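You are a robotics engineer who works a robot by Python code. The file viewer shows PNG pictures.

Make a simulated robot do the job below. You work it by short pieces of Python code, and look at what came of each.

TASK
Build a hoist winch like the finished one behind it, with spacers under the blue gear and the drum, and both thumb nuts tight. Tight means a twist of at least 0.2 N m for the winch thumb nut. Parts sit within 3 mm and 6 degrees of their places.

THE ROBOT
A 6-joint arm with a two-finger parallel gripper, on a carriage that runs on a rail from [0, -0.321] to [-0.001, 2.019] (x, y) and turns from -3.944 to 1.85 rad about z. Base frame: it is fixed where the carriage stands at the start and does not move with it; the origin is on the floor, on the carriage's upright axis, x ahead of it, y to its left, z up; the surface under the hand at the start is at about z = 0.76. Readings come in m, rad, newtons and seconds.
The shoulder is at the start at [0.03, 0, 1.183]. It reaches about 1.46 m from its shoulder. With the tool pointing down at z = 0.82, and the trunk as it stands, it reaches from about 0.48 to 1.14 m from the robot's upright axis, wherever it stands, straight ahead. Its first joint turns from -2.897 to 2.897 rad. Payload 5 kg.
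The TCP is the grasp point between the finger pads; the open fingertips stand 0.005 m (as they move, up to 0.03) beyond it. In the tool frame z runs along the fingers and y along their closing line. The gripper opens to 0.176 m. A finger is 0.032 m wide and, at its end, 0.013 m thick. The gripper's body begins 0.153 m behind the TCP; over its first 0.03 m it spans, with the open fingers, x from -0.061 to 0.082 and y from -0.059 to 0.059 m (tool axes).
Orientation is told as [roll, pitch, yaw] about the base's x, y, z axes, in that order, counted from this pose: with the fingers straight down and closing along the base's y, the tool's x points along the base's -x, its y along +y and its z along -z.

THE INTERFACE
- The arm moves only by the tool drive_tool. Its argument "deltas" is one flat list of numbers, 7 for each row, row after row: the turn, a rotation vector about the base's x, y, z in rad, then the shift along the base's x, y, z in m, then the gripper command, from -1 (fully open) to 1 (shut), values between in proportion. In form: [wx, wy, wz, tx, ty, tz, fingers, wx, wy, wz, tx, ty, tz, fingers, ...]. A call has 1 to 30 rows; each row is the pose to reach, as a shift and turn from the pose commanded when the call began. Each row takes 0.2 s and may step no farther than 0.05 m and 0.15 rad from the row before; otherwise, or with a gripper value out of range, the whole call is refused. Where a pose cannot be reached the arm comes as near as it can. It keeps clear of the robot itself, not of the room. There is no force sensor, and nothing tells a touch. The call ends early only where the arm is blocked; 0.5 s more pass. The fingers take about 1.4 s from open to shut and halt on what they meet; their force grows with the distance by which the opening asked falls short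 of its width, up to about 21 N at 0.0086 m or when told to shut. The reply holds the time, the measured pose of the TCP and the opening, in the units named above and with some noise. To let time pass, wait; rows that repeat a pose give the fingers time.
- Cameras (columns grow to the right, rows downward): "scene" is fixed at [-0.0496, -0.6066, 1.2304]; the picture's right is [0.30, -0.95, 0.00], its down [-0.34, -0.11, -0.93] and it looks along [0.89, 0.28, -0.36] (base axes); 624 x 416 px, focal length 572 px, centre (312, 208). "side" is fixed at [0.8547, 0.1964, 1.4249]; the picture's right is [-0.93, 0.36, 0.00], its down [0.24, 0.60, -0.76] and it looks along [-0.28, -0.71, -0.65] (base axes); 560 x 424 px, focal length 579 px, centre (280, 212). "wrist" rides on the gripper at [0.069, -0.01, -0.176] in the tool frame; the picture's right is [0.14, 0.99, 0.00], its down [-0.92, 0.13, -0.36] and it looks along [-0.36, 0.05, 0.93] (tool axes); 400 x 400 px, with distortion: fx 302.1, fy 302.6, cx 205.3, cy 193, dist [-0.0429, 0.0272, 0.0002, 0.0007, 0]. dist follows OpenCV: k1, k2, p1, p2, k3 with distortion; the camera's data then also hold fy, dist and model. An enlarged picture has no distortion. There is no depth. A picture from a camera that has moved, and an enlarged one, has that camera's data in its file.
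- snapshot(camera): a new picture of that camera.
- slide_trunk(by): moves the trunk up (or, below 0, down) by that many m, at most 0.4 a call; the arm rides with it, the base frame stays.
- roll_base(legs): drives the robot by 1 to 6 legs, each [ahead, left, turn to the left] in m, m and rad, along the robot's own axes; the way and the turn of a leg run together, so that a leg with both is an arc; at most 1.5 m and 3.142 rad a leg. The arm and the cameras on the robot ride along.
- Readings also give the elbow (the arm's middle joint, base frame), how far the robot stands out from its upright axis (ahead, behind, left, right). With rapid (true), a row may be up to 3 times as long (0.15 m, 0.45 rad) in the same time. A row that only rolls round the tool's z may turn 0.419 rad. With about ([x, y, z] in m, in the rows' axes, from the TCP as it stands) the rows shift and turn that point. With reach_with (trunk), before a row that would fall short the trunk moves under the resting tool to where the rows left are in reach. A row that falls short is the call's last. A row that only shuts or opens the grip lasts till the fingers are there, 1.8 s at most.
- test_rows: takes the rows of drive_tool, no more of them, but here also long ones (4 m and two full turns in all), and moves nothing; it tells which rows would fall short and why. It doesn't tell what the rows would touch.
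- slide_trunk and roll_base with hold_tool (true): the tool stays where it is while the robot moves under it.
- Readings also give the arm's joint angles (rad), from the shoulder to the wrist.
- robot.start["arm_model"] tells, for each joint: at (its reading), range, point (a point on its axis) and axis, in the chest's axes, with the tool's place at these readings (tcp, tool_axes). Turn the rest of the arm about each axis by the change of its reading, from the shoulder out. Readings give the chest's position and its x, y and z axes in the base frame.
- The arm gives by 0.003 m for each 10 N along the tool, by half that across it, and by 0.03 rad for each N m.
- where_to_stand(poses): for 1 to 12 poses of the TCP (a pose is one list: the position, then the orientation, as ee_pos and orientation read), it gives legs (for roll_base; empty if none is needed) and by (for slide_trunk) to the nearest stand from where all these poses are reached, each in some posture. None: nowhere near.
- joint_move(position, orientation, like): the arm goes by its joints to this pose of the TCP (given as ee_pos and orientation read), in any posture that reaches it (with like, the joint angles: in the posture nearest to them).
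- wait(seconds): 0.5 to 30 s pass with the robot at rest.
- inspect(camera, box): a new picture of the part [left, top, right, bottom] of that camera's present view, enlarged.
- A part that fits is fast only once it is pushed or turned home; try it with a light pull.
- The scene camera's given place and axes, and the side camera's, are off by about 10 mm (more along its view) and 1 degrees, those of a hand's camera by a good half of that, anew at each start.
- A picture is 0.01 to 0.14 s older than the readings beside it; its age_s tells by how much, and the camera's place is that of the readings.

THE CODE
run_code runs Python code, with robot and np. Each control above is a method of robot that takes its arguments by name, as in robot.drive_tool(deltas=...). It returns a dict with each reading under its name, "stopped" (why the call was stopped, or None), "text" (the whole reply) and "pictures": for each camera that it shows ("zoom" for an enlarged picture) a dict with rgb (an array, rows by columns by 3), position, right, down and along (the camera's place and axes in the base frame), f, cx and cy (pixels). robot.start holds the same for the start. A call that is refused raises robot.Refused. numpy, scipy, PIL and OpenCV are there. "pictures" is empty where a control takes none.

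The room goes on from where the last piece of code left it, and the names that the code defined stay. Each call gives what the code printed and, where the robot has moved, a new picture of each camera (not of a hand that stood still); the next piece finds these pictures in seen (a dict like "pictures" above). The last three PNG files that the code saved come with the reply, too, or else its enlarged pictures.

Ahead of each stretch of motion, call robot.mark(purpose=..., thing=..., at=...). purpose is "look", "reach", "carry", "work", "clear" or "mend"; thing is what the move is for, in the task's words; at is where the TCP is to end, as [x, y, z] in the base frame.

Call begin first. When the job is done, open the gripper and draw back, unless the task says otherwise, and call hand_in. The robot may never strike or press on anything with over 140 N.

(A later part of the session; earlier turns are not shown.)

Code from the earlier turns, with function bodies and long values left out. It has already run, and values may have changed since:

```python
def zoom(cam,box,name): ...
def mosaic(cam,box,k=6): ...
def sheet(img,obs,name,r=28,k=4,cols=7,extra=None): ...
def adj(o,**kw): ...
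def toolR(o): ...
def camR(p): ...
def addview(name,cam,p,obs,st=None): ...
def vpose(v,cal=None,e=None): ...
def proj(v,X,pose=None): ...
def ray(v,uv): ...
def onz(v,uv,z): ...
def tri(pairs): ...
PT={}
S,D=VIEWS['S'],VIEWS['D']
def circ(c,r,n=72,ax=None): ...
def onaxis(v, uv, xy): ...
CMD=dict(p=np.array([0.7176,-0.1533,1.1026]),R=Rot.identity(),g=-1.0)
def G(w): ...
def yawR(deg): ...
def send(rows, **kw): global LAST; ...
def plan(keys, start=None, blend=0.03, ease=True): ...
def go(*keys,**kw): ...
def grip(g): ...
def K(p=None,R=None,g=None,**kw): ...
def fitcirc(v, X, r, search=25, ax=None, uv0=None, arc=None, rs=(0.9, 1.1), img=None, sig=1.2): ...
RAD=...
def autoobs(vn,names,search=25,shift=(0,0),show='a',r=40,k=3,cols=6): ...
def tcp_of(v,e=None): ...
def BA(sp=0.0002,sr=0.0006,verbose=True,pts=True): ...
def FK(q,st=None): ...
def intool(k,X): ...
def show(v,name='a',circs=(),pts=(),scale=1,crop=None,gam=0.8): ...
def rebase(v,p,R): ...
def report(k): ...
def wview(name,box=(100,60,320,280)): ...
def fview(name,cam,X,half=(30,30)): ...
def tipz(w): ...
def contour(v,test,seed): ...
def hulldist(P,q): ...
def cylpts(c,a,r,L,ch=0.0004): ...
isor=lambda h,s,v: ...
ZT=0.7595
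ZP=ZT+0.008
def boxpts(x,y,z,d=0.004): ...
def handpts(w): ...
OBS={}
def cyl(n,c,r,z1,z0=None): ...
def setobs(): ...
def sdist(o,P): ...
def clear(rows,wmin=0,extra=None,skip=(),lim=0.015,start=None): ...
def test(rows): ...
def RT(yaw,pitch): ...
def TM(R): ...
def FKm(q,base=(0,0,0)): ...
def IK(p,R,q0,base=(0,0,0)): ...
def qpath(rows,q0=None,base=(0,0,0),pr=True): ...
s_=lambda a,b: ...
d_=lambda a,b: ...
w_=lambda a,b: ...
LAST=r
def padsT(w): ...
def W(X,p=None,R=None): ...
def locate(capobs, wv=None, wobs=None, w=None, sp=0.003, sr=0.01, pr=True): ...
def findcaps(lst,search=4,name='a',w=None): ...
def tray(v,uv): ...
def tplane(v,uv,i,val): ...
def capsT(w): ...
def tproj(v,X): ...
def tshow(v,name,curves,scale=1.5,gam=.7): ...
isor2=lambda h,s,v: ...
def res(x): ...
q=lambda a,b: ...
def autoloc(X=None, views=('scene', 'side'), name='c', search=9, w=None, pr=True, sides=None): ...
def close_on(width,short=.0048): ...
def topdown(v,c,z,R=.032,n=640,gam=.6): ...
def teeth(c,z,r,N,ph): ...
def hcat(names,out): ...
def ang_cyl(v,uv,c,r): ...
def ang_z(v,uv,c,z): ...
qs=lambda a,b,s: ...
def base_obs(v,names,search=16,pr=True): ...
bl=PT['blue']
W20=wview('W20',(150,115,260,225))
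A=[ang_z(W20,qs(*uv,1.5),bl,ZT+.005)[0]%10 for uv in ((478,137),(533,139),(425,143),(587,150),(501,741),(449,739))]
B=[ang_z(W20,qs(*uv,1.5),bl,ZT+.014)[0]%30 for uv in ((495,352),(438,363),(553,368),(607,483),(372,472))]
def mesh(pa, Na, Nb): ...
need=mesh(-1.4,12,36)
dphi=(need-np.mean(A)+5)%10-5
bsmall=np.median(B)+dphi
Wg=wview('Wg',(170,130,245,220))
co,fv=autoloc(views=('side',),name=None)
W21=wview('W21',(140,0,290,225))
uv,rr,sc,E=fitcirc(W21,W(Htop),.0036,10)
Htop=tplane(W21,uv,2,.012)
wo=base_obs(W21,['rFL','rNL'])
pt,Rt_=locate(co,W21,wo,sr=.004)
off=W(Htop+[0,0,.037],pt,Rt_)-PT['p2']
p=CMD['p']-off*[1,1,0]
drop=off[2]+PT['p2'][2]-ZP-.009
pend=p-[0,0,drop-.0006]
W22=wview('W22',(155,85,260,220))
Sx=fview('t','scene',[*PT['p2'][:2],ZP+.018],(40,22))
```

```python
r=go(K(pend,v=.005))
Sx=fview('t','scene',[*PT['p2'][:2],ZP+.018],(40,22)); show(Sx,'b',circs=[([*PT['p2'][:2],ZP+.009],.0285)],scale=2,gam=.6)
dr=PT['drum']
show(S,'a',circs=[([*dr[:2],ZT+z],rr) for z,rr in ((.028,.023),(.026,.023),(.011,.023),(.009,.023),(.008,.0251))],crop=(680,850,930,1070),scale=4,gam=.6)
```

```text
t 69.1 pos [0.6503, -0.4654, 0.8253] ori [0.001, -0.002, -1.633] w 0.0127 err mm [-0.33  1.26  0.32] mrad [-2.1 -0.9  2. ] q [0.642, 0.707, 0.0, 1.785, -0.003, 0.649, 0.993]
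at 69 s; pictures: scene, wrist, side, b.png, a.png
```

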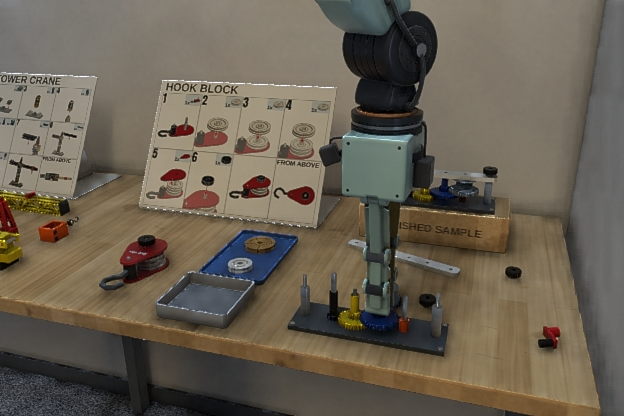

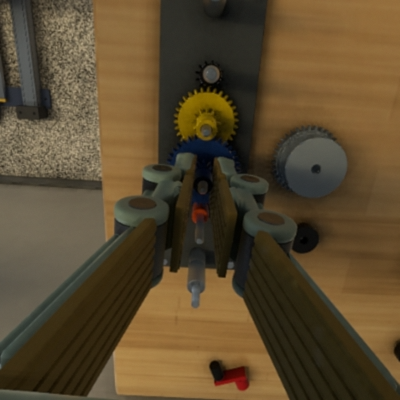

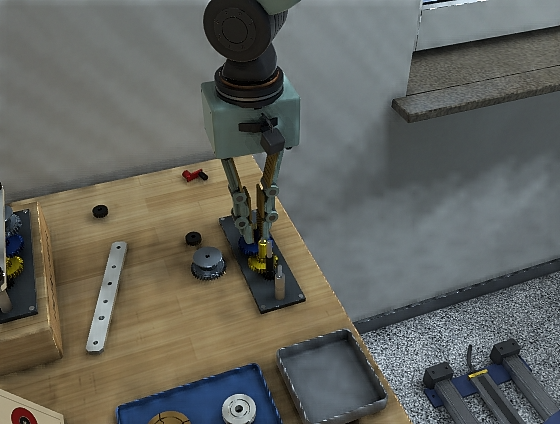

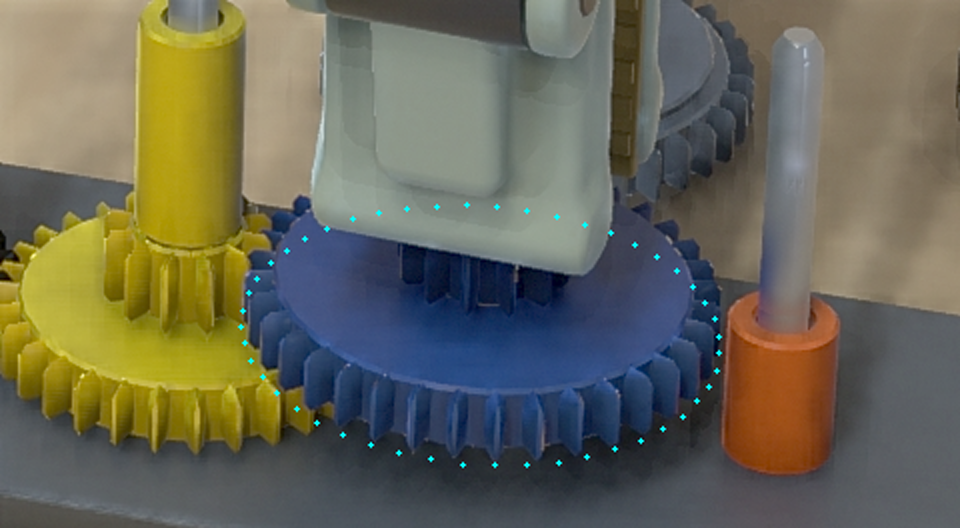

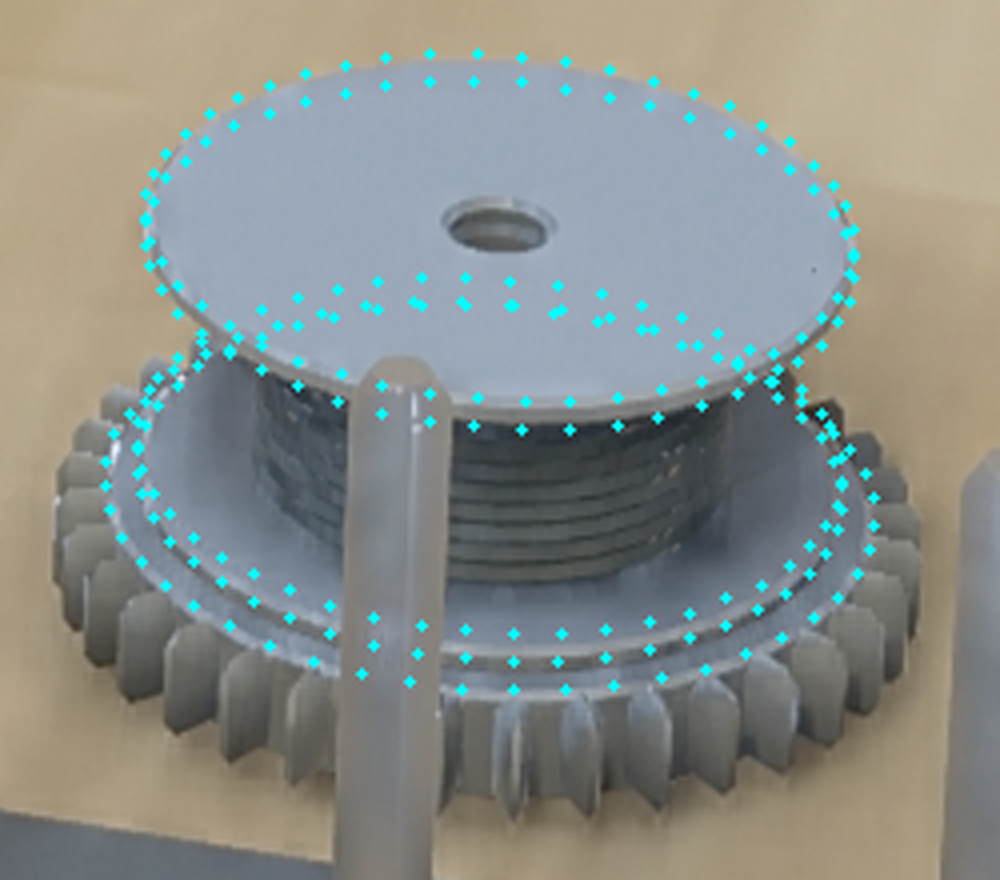

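```python
p=CMD['p'].copy()
robot.mark(purpose='clear',thing='blue gear',at=[float(x) for x in p+[0,0,.05]])
r=grip(G(.027))
cyl('blue',PT['p2'],.0065,ZP+.046); cyl('blueg',PT['p2'],.0285,ZP+.017)
ERR=np.array([0,.0007,0])
rows=plan([K([p[0],p[1],.874],g=G(.045),v=.03,b=.015),K(np.array([dr[0],dr[1],.868])-ERR,yawR(-90),G(.062),b=.02,v=.035),K(np.array([dr[0],dr[1],ZT+.028+.006+.030])-ERR,v=.018)])
clear(rows)
robot.mark(purpose='reach',thing='drum',at=[float(dr[0]),float(dr[1]),ZT+.043])
r=send(rows)
```

```text
t 69.7 pos [0.6503, -0.4654, 0.8253] ori [0.001, -0.004, -1.633] w 0.027 err mm [-0.33  1.26  0.32] mrad [-4.1 -0.7  2. ] q [0.642, 0.707, 0.0, 1.785, -0.003, 0.649, 0.993]
8 rows; clearance mm {'p2': (11.4, 0), 'drum': (10.1, 7), 'blue': (7.9, 0), 'blueg': (13.7, 7)}
t 71.8 pos [0.7315, -0.4563, 0.8223] ori [0.002, 0.0, -1.572] w 0.0621 err mm [-1.95  0.64 -1.2 ] mrad [-0.  -2.  -1.2] q [0.578, 0.777, 0.0, 1.623, 0.003, 0.742, 0.99]
at 72 s; pictures: scene, wrist, side
```

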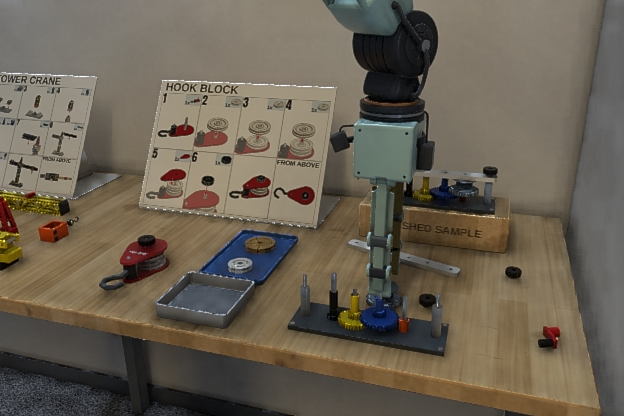

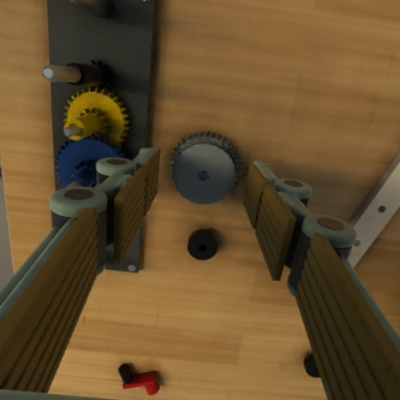

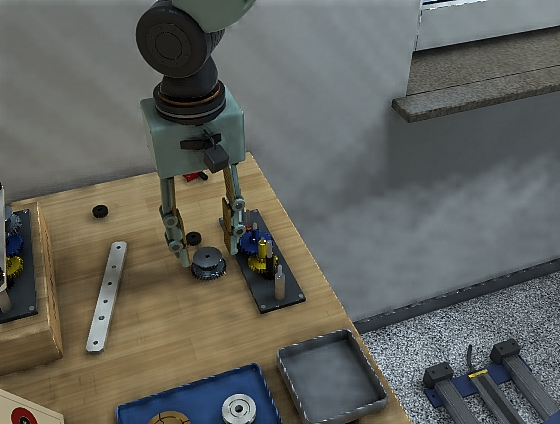

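```python
co,fv=autoloc(views=('side',),name=None)
W23=wview('W23',(150,115,260,225)); uv,rr,sc,E=fitcirc(W23,dr,.023,20,rs=(.97,1.03)); print(rr,sc)
pt,Rt_=locate(co,W23,dict(drum=uv),sr=.004); print('in tool',(dr-pt)@TM(Rt_))
show(W23,'a',circs=[(dr,.023),([*dr[:2],ZT+.005],.0285)],scale=1.5,gam=.55)
Sp=fview('Sp','scene',[*PT['p2'][:2],ZP+.03],(36,35))
cs=[([*PT['p2'][:2],ZP+.046],.0065),([*PT['p2'][:2],ZP+.009],.0285)]
show(Sp,'b',circs=cs,pts=list(teeth(PT['p2'],ZP+.0183,.0101,12,bsmall)[4:9])+list(teeth(PT['p2'],ZP+.0093,.0281,36,need)[13:24]),scale=2.5,gam=.5)
```

```text
0.023046 0.8856040741025151
true-cmd mm [-0.8   0.88 -0.46] mrad [ 3.2  2.  -3. ] dw 0.13 sd [0.1  0.32 0.46 3.31 1.64 2.35 0.18] res [ 0.1  0.2  0.4 -0.  -0.2  0.3  0.7 -0.5 -0.9 -0.4]
in tool [-0.0003  0.0009  0.0357]
at 72 s; pictures: a.png, b.png
```

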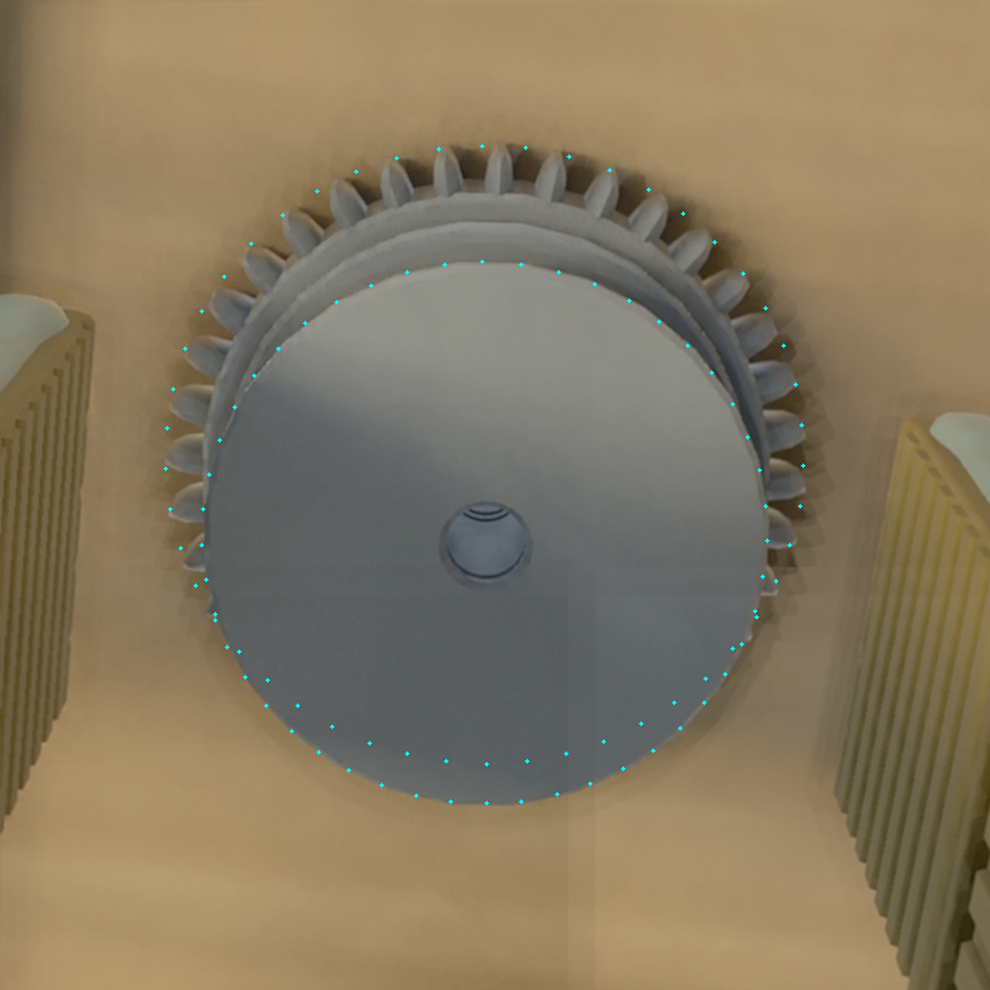

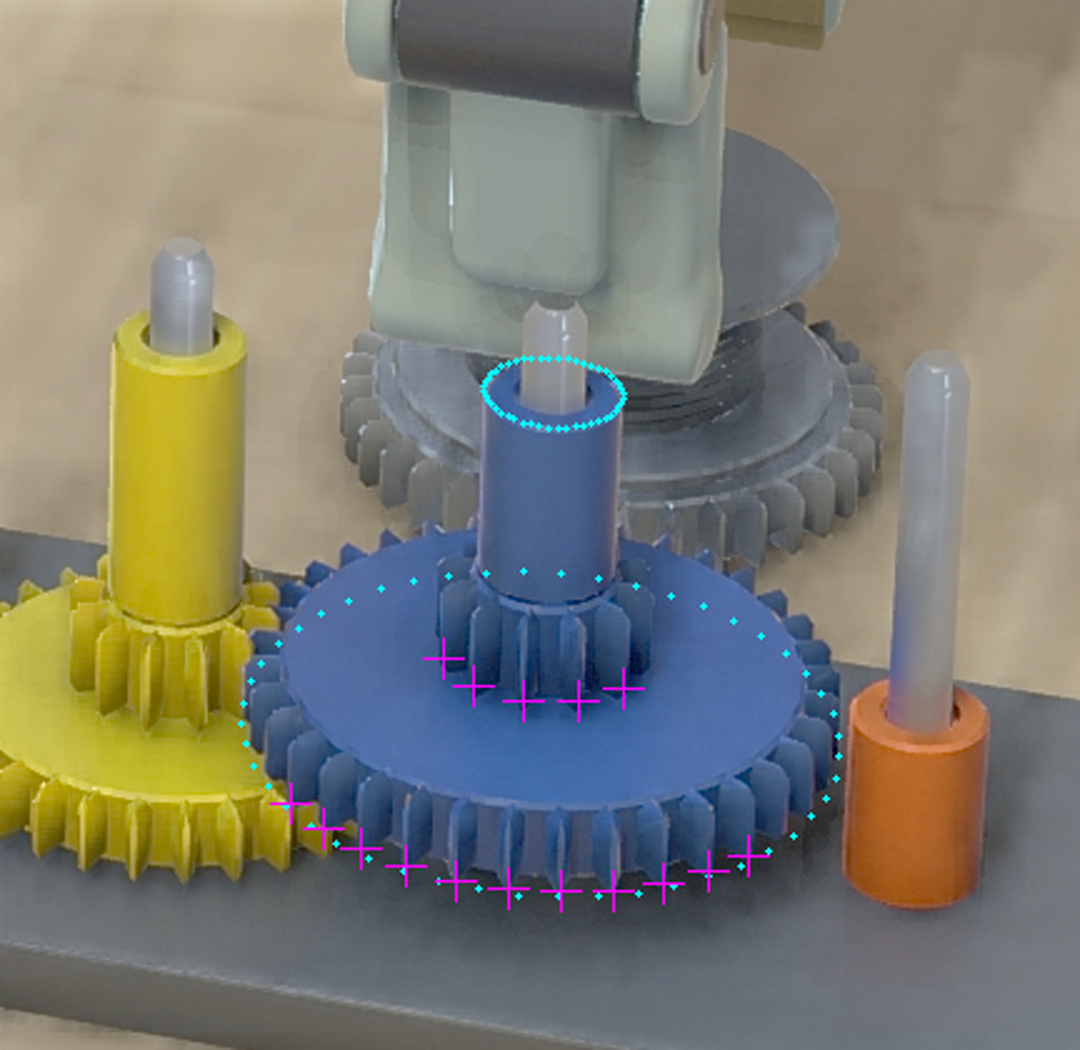

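```python
A=[ang_z(W23,qs(*uv,1.5),dr,ZT+.005)[0]%10 for uv in ((502,143),(444,147),(559,150),(389,160),(612,169),(806,433),(167,455))]; print(np.round(A,1))
need=mesh(0.5,12,36); print(need)
OBS.pop('drum');OBS.pop('drumg')
off=(pt-dr)*[1,1,0]; p=CMD['p']-off; p[2]=ZT+.0435
r=go(K(p,v=.011))
r=close_on(.046,.0065)
Wg=wview('Wg',(150,115,260,225)); uv,rr,sc,E=fitcirc(Wg,W([0,0,.0153]),.023,20,rs=(.97,1.03)); Htop=tplane(Wg,uv,2,.0153); print(Htop,rr,sc)
tshow(Wg,'a',[circ(Htop,.0036,48),circ(Htop,.023,48),circ(Htop+[0,0,.023],.0285,96)],scale=1.5,gam=.55)
```

```text
[4.1 4.1 4.3 3.8 4.6 3.4 4.9]
4.833333333333329
t 72.5 pos [0.7338, -0.4577, 0.8014] ori [0.002, 0.002, -1.572] w 0.0621 err mm [-0.45 -0.58 -1.6 ] mrad [ 2.  -2.  -1.2] q [0.578, 0.799, 0.0, 1.627, 0.005, 0.716, 0.99]
t 73.2 pos [0.7334, -0.4564, 0.8012] ori [0.002, 0.0, -1.572] w 0.0452 err mm [-0.85  0.72 -1.8 ] mrad [-0.  -2.  -1.2] q [0.576, 0.799, 0.0, 1.628, 0.005, 0.714, 0.991]
[-0.001   0.0001  0.0153] 0.023 0.9193748552839008
at 73 s; pictures: scene, wrist, side, a.png
```

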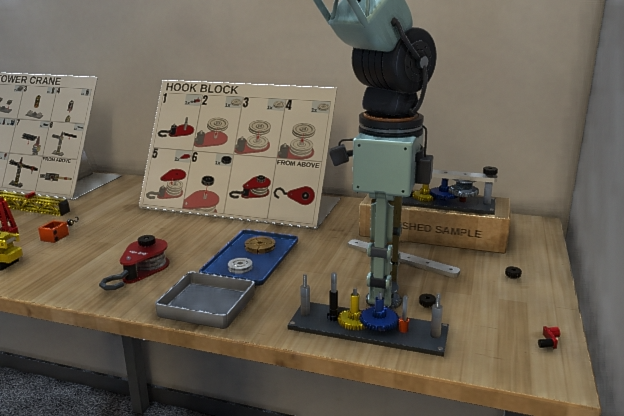

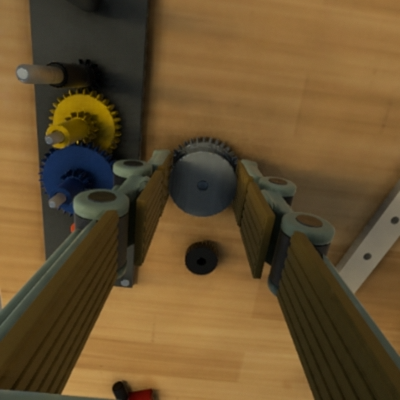

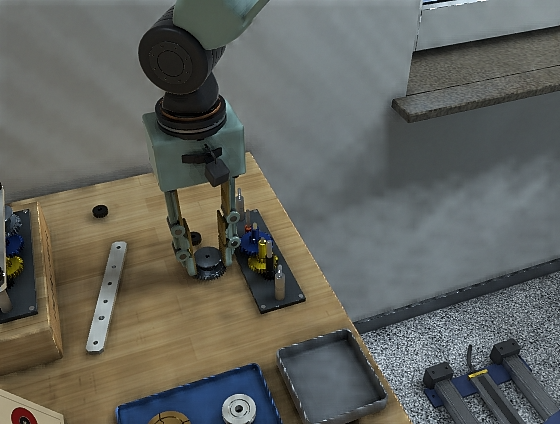

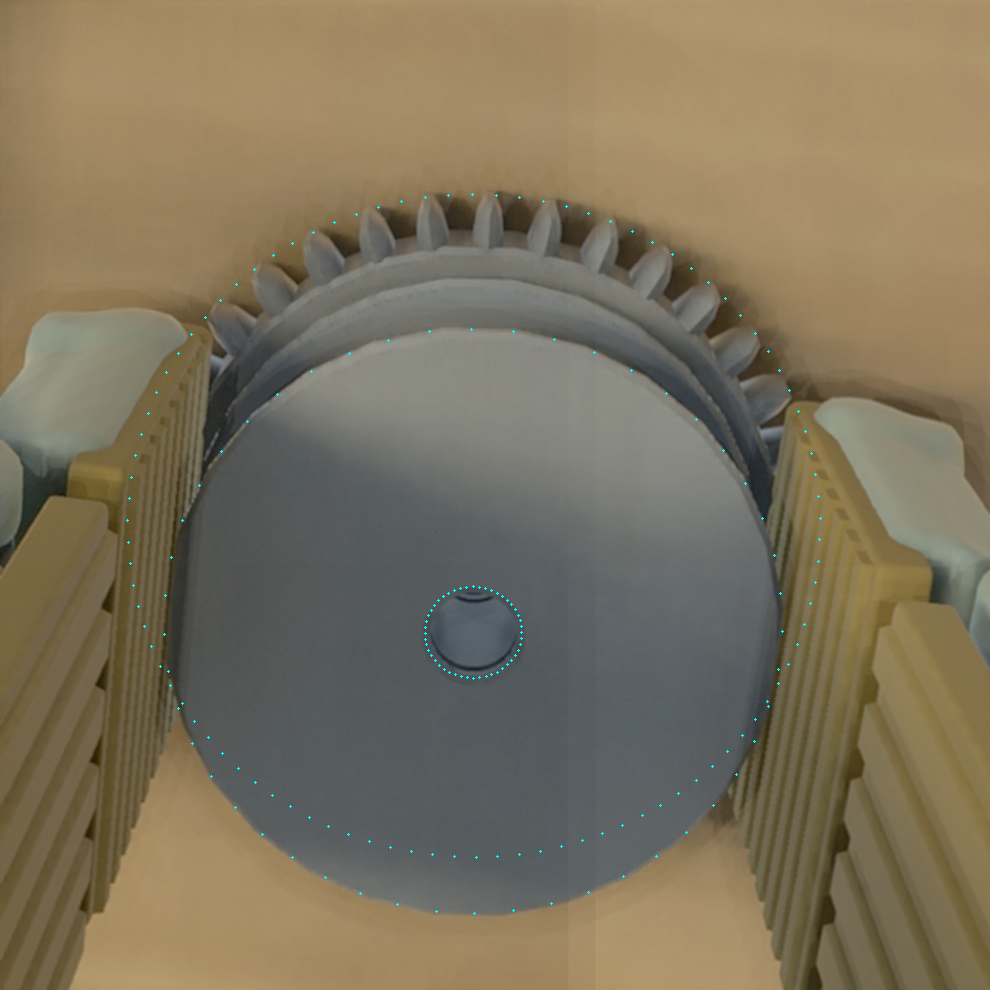

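```python
A=[]
for uv in ((490,191),(427,195),(554,200),(366,207),(613,220)):
    X=tplane(Wg,qs(*uv,1.5),2,.0153+.023)-Htop; A.append(np.degrees(np.arctan2(X[0],X[1]))%10)
dphi=(need-np.mean(A)+5)%10-5; print(np.round(A,1),dphi)
p3=PT['p3']; c=CMD['p'].copy(); ERR=np.array([0.0,.0009,-.0003]); Rn=yawR(-90+dphi)
robot.mark(purpose='carry',thing='drum',at=[float(p3[0]),float(p3[1]),ZP+.0615])
tgt=p3+[0,0,.007+.0435]-TM(Rn)@(Htop*[1,1,0])-ERR
rows=plan([K([c[0],c[1],.888],v=.03,b=.022),K([tgt[0],tgt[1],.888],Rn,b=.01,v=.03),K(tgt,v=.008)]); clear(rows,wmin=.045,extra=cylpts([0,0,.0395],[0,0,1],.0285,.008))
r=send(rows)
```

```text
[4.7 4.6 4.5 4.4 4.7] 0.26426855511066094
9 rows; clearance mm {'p2': (8.8, 8), 'postRt': (13.4, 8), 'table': (4.8, 0)}
t 75.5 pos [0.6525, -0.5028, 0.8735] ori [0.001, 0.0, -1.57] w 0.0452 err mm [ 1.94 -1.64 -0.69] mrad [ 0.  -1.  -3.8] q [0.681, 0.681, 0.0, 1.703, 0.003, 0.759, 0.887]
at 75 s; pictures: scene, wrist, side
```

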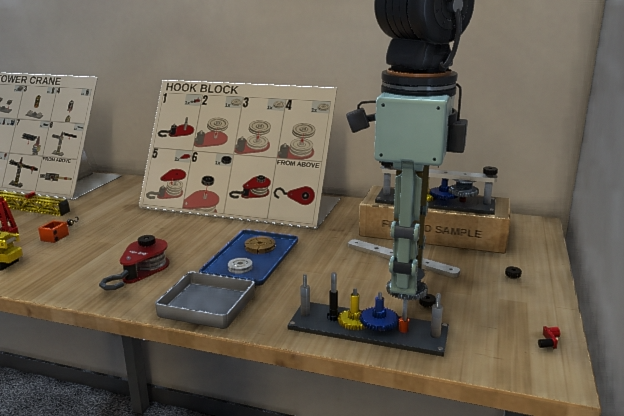

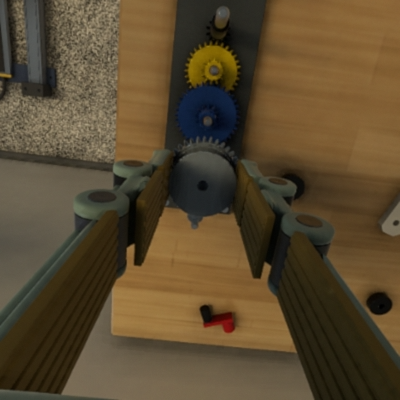

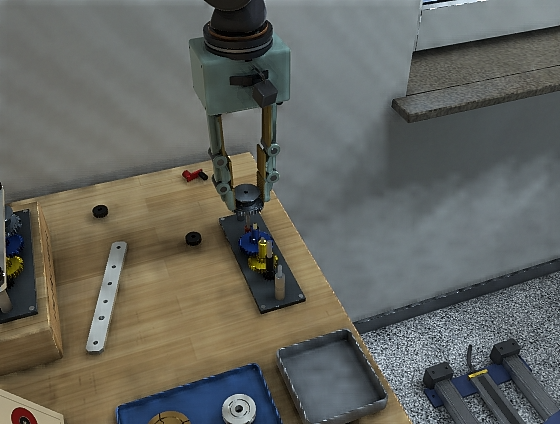

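```python
co,fv=autoloc(views=('side',),name=None)
W24=wview('W24',(140,0,290,250)); uv,rr,sc,E=fitcirc(W24,W(Htop),.023,10,rs=(.97,1.03)); Htop=tplane(W24,uv,2,.0153); print(Htop,rr,sc)
wo={}
for n in ('p1','p2'):
    uv,rr,sc,E=fitcirc(W24,PT[n],.0065 if 0 else .0016,14,rs=(.95,1.15)); print(n,uv-proj(W24,PT[n]),rr,sc); wo[n]=uv
sheet(W24['rgb'],wo,'c',r=40,k=3,cols=2)
pt,Rt_=locate(co,W24,wo,sr=.004); off=W(Htop+[0,0,.028],pt,Rt_)-PT['p3']; print('offset mm',off*1000)
show(W24,'a',circs=[(PT[n],RAD[n]) for n in list(wo)]+[(W(Htop+[0,0,.023],pt,Rt_),.0285),(W(Htop,pt,Rt_),.023),([*PT['p0'][:2],ZP+.076],.0027)],scale=.8,gam=.6)
Sx=fview('t','scene',PT['p3']+[0,0,.01],(30,25)); show(Sx,'b',circs=[(W(Htop+[0,0,.028],pt,Rt_),.0285),(W(Htop,pt,Rt_),.023),(PT['p3'],.0016)],scale=2.5,gam=.6)
```

```text
[-0.0011  0.0001  0.0153] 0.023092 0.9551356942800745
p1 [-1.5 -1.5] 0.001893333333333333 0.756212487505644
p2 [-0.625 -1.125] 0.001893333333333333 0.7992658370239502
true-cmd mm [ 0.76 -0.78 -1.11] mrad [11.   6.2 -0.9] dw -0.72 sd [0.18 0.3  0.47 5.23 2.39 3.32 0.23] res [ 0.7  1.6  2.7  1.8 -0.4 -2.6  2.4 -1.3 -2.  -1.  -2.4 -0.4]
offset mm [ 0.5149 -1.2622  6.3811]
at 75 s; pictures: c.png, a.png, b.png
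```

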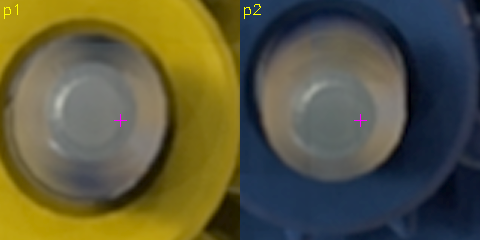

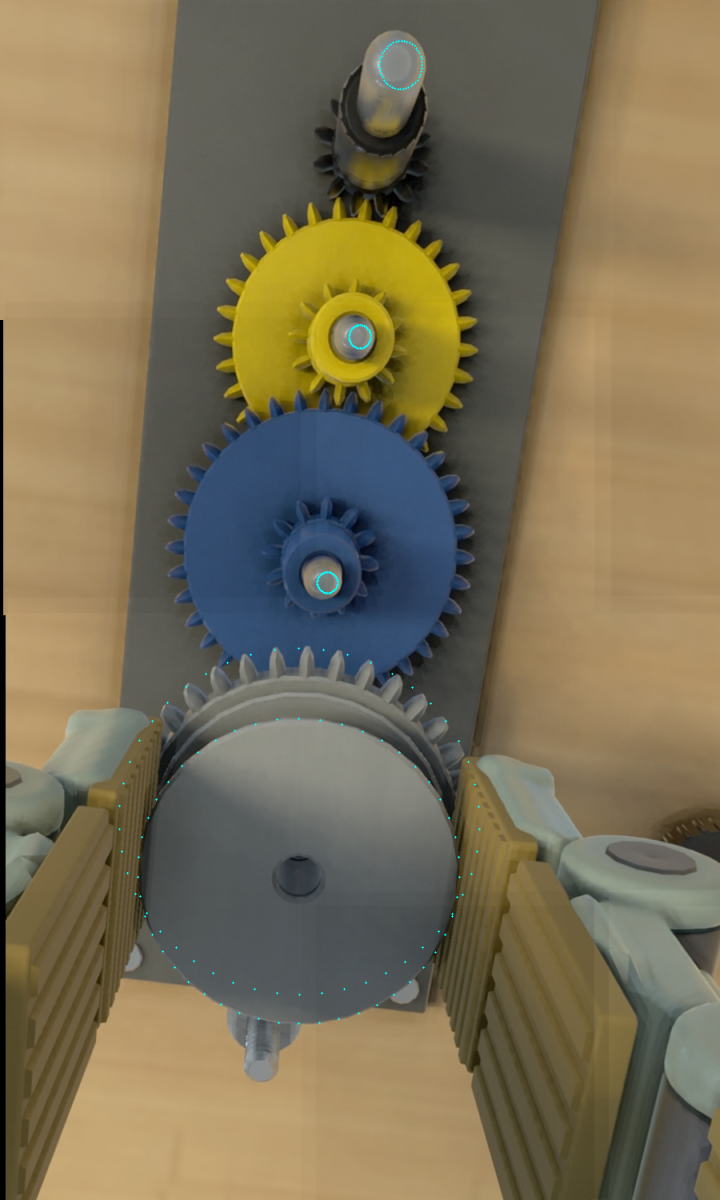

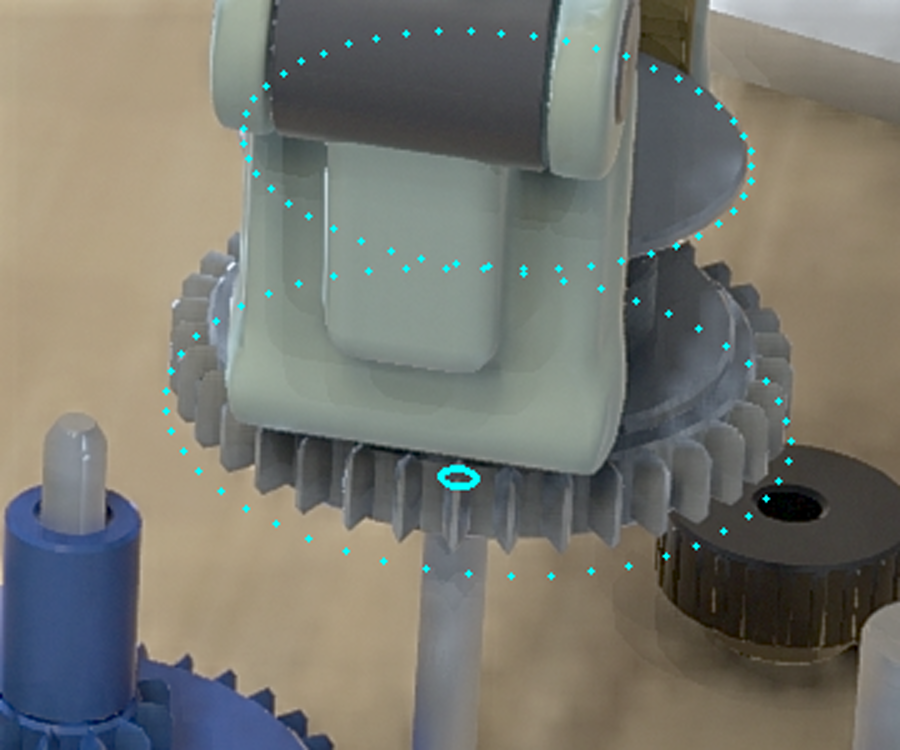

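```python
wo['p1']=wo['p1']+[-8.7,-2.7]; wo['p2']=wo['p2']+[-8.3,-1.3]
pt,Rt_=locate(co,W24,wo,sr=.004); off=W(Htop+[0,0,.028],pt,Rt_)-PT['p3']; print('offset mm',off*1000)
cs=[(W(Htop+[0,0,.028],pt,Rt_),.0281),(W(Htop,pt,Rt_),.023),(W(Htop+[0,0,.020],pt,Rt_),.0251),(W(Htop,pt,Rt_),.0036)]
show(Sx,'b',circs=cs,scale=2.5,gam=.6)
Dx=fview('t2','side',PT['p3']+[0,0,.02],(32,30)); show(Dx,'a',circs=cs,scale=2.5,gam=.6)
```

```text
true-cmd mm [ 1.27 -0.47 -0.52] mrad [ 3.8  1.6 -2.1] dw -0.79 sd [0.12 0.2  0.31 3.39 1.82 2.77 0.18] res [ 0.5  0.9  0.4  0.4 -0.  -0.8  0.5 -0.4 -0.5  0.  -0.6 -0.6]
offset mm [ 1.2266 -1.264   6.9725]
at 75 s; pictures: b.png, a.png
```

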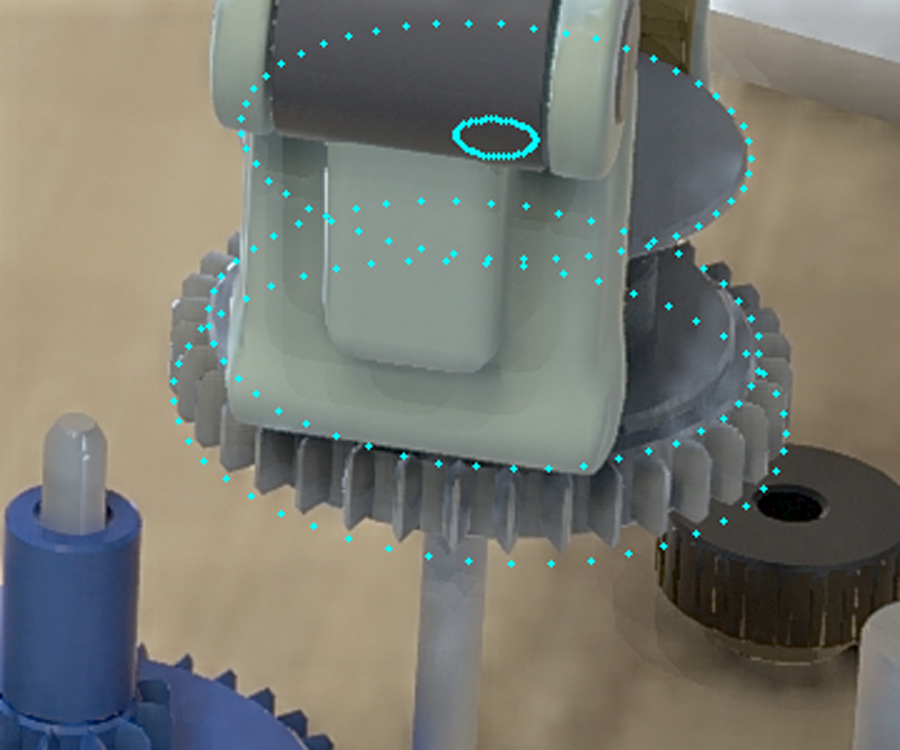

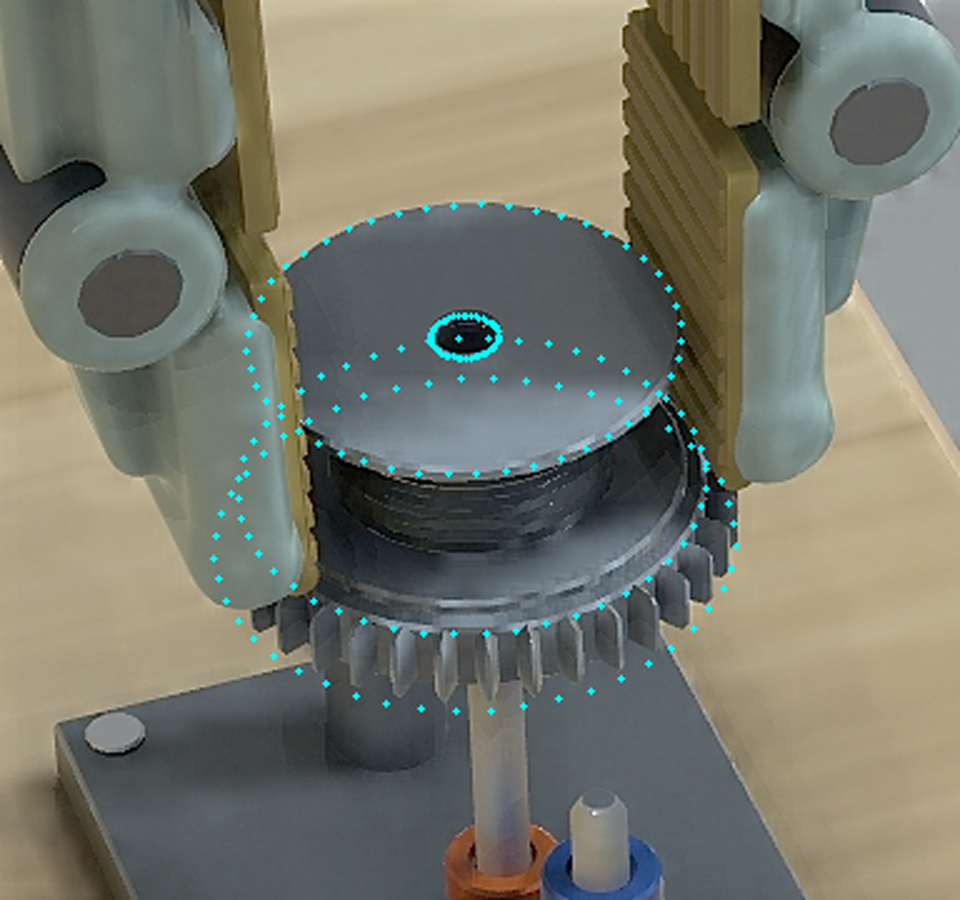

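```python
p=CMD['p']-off*[1,1,0]; drop=off[2]+PT['p3'][2]-ZP-.018; pend=p-[0,0,drop-.0004]
r=go(K(p-[0,0,.003],v=.003,b=0.001),K(p-[0,0,.020],v=.005),K(p-[0,0,drop-.011],v=.008))
W25=wview('W25',(150,85,265,225)); tshow(W25,'a',[circ(Htop,.0036,48),circ(Htop,.023,48),circ(Htop+[0,0,.023],.0285,96)],scale=1.3,gam=.55)
Sx=fview('t','scene',[*PT['p3'][:2],ZP+.028],(40,22)); show(Sx,'b',scale=2,gam=.6)
```

```text
t 77.5 pos [0.6517, -0.5011, 0.8403] ori [0.005, 0.001, -1.571] w 0.0452 err mm [ 2.37 -1.21 -0.03] mrad [ 1.  -5.  -4.8] q [0.681, 0.71, 0.0, 1.728, 0.007, 0.7, 0.885]
at 77 s; pictures: scene, wrist, side, a.png, b.png
```

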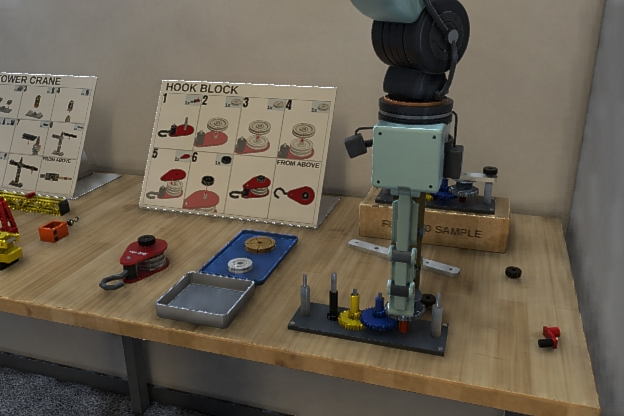

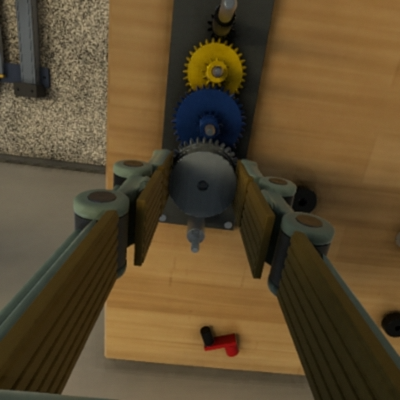

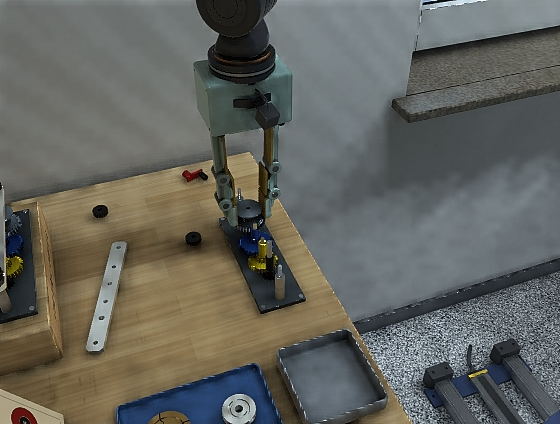

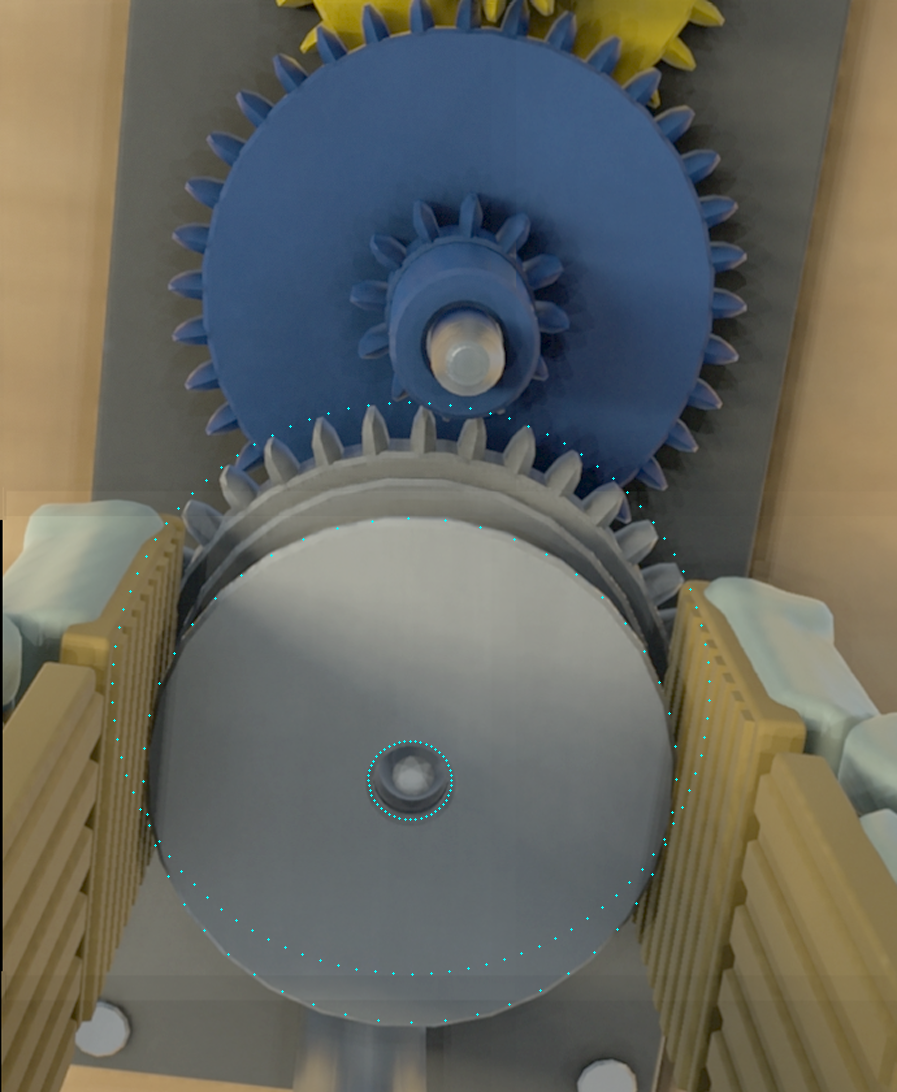

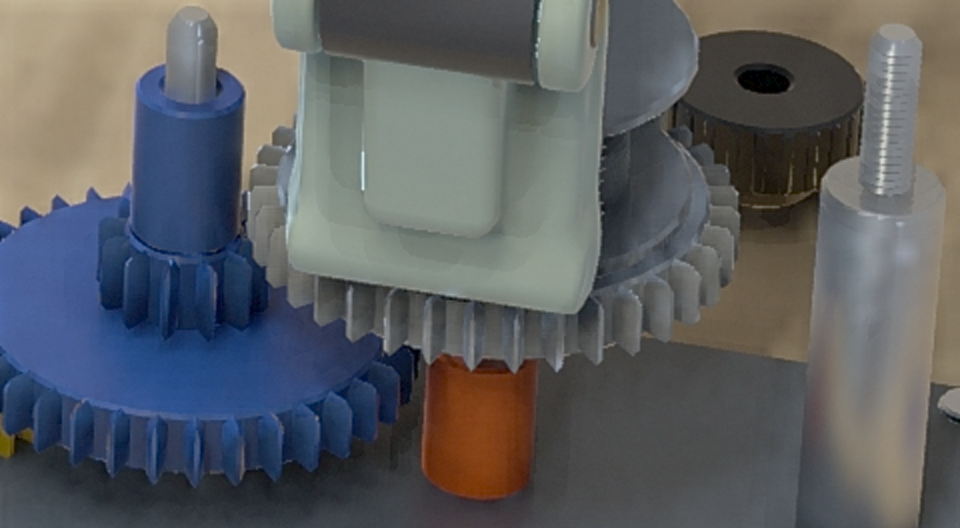

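```python
r=go(K(pend,v=.005))
Sx=fview('t','scene',[*PT['p3'][:2],ZP+.028],(40,22)); show(Sx,'b',circs=[([*PT['p3'][:2],ZP+.018],.0281)],scale=2,gam=.6)
Hs=np.array([PT['h%d'%i] for i in range(6)]); Ps=np.array([PT[n] for n in ('postL','p0','p1','p2','p3','postR')])
print(np.linalg.norm(Hs[:,:2]-Hs[0,:2],axis=1)*1000,np.linalg.norm(Ps[:,:2]-Ps[0,:2],axis=1)*1000,Hs[:,2]-ZT)
bc=(Hs[0]+Hs[5])/2; byaw=np.degrees(np.arctan2(*(Hs[5]-Hs[0])[[1,0]])); print(bc,byaw)
```

```text
t 78.5 pos [0.6484, -0.5012, 0.8289] ori [0.005, -0.001, -1.571] w 0.0452 err mm [-0.93 -1.31 -0.83] mrad [-1.  -5.  -4.8] q [0.681, 0.723, 0.0, 1.731, 0.005, 0.684, 0.885]
[  0.      44.0067  75.594  111.564  147.6171 192.171 ] [  0.      43.9149  75.4678 111.5312 147.3864 191.9639] [0.0076 0.0076 0.0076 0.0076 0.0076 0.0077]
[ 0.8914 -0.4577  0.7671] -108.07618213446834
at 78 s; pictures: scene, wrist, side, b.png
```

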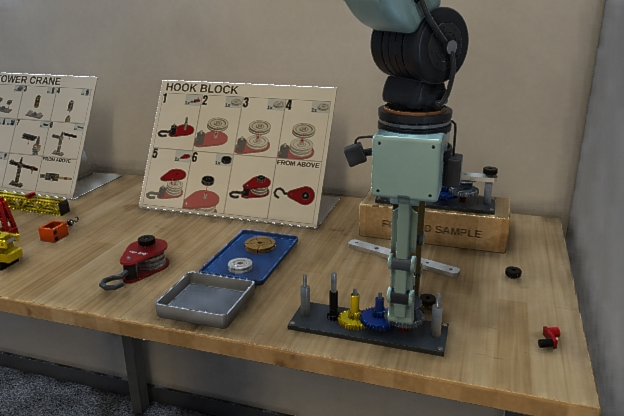

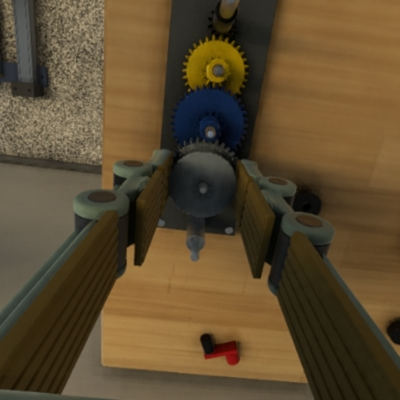

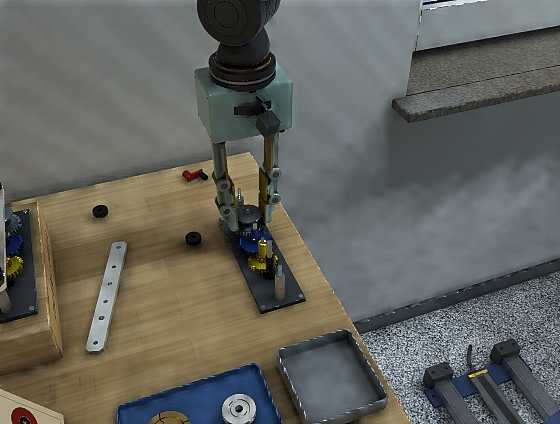

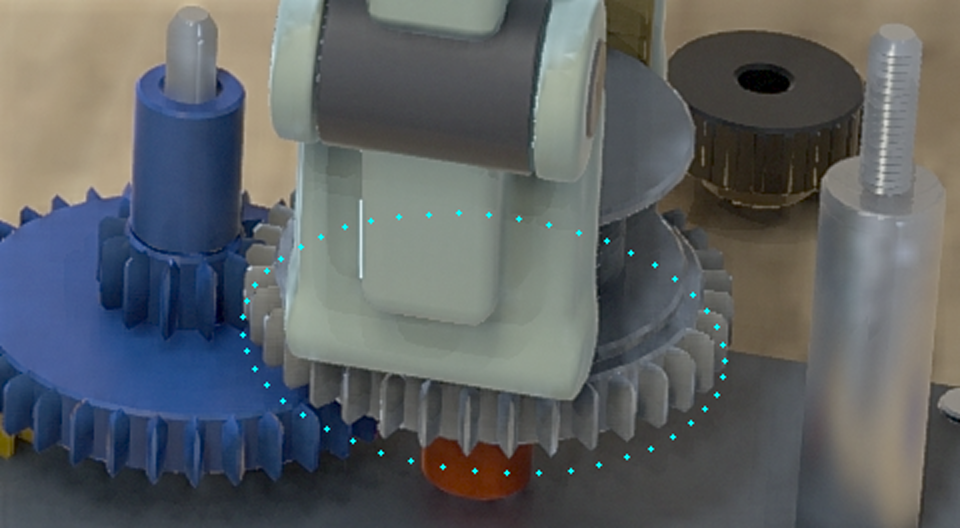

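```python
print(onz(S,(655,603),ZT),onz(S,(1532,709),ZT))
OBS['sample']=('b',np.array([.962,-.64,ZT]),np.array([1.07,-.36,.833])); OBS['sample2']=('b',np.array([.985,-.62,ZT]),np.array([1.045,-.385,.95]))
p=CMD['p'].copy()
robot.mark(purpose='clear',thing='drum',at=[float(x) for x in p+[0,0,.045]])
r=grip(G(.058))
cyl('drum',PT['p3'],.023,ZP+.046); cyl('drumg',PT['p3'],.0285,ZP+.026)
ERR=np.array([-.0005,.0007,0])
rows=plan([K([p[0],p[1],.876],v=.03,b=.015),K(np.array([bc[0],bc[1],.85])-ERR,yawR(byaw),G(.034),b=.025),K(np.array([bc[0],bc[1],ZT+.008+.006+.030])-ERR,v=.018)])
clear(rows,lim=.03)
robot.mark(purpose='reach',thing='top bar',at=[float(bc[0]),float(bc[1]),ZT+.031])
r=send(rows)
```

```text
[ 0.9715 -0.3601  0.7595] [ 0.9717 -0.6388  0.7595]
t 79.0 pos [0.651, -0.5005, 0.8276] ori [0.005, 0.001, -1.571] w 0.0585 err mm [ 1.67 -0.61 -2.13] mrad [ 1.  -5.  -4.8] q [0.681, 0.723, 0.0, 1.735, 0.007, 0.681, 0.885]
11 rows; clearance mm {'p2': (20.0, 2), 'p3': (18.0, 2), 'table': (14.4, 10), 'sample': (20.5, 9), 'orange': (28.5, 0), 'blue': (26.6, 0), 'blueg': (20.6, 0), 'sample2': (19.2, 10), 'drum': (4.7, 0), 'drumg': (11.1, 0)}
t 81.6 pos [0.8917, -0.4572, 0.8004] ori [-0.002, 0.001, -1.884] w 0.0346 err mm [-0.18  1.25 -3.1 ] mrad [1.6 1.6 2.3] q [0.489, 0.979, 0.0, 1.197, 0.002, 0.967, 1.395]
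at 82 s; pictures: scene, wrist, side
```

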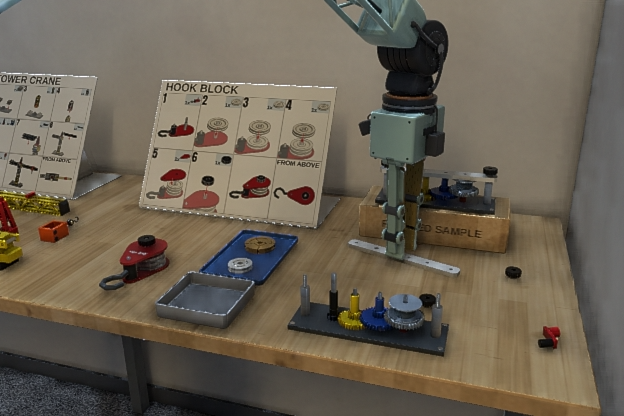

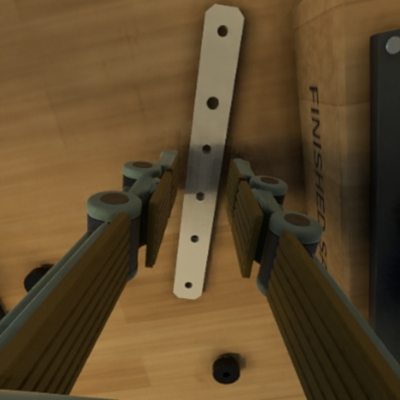

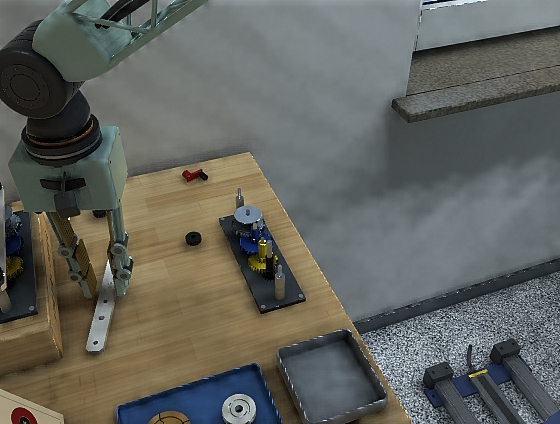

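```python
co,fv=autoloc(views=('side',),name=None)
W26=wview('W26',(150,20,260,330))
wo=base_obs(W26,['h0','h1','h2','h3','h4','h5'])
pt,Rt_=locate(co,W26,wo,sr=.004); print('in tool',(Hs-pt)@TM(Rt_))
show(W26,'a',circs=[(PT[n],RAD[n]) for n in wo],scale=.6)
Sp=fview('Sp','scene',[*PT['p2'][:2],ZP+.03],(85,38))
cs=[([*PT[n][:2],ZP+.046],rr) for n,rr in (('p0',.0065),('p1',.0065),('p2',.0065),('p3',.023))]+[([*PT['p3'][:2],ZP+.018],.0281)]
show(Sp,'b',circs=cs,scale=1.5,gam=.6)
```

```text
h0 [ 9.625 17.5  ] 3.38 1.49
h1 [ 7.5   15.375] 4.08 1.43
h2 [ 6.625 13.5  ] 3.03 1.02
h3 [ 5.875 17.5  ] 3.38 1.17
h4 [ 4.5 17.5] 3.36 1.53
h5 [ 4.  17.5] 3.36 1.57
true-cmd mm [-0.27  1.62 -1.44] mrad [5.  4.5 1.7] dw -0.24 sd [0.05 0.1  0.15 1.34 1.02 0.9  0.15] res [ 0.2  0.3  0.3 -0.2 -0.1 -0.   0.6 -0.3 -0.6 -0.8 -0.   0.7 -0.1  2.3 -0.3 -0.8  0.1 -0.5 -0.3 -0.1]
in tool [[ 0.095   0.0004  0.0352]
 [ 0.051   0.0003  0.0351]
 [ 0.0194  0.0003  0.035 ]
 [-0.0165  0.0002  0.0349]
 [-0.0526  0.0002  0.0348]
 [-0.0972  0.0001  0.0346]]
at 82 s; pictures: a.png, b.png
```

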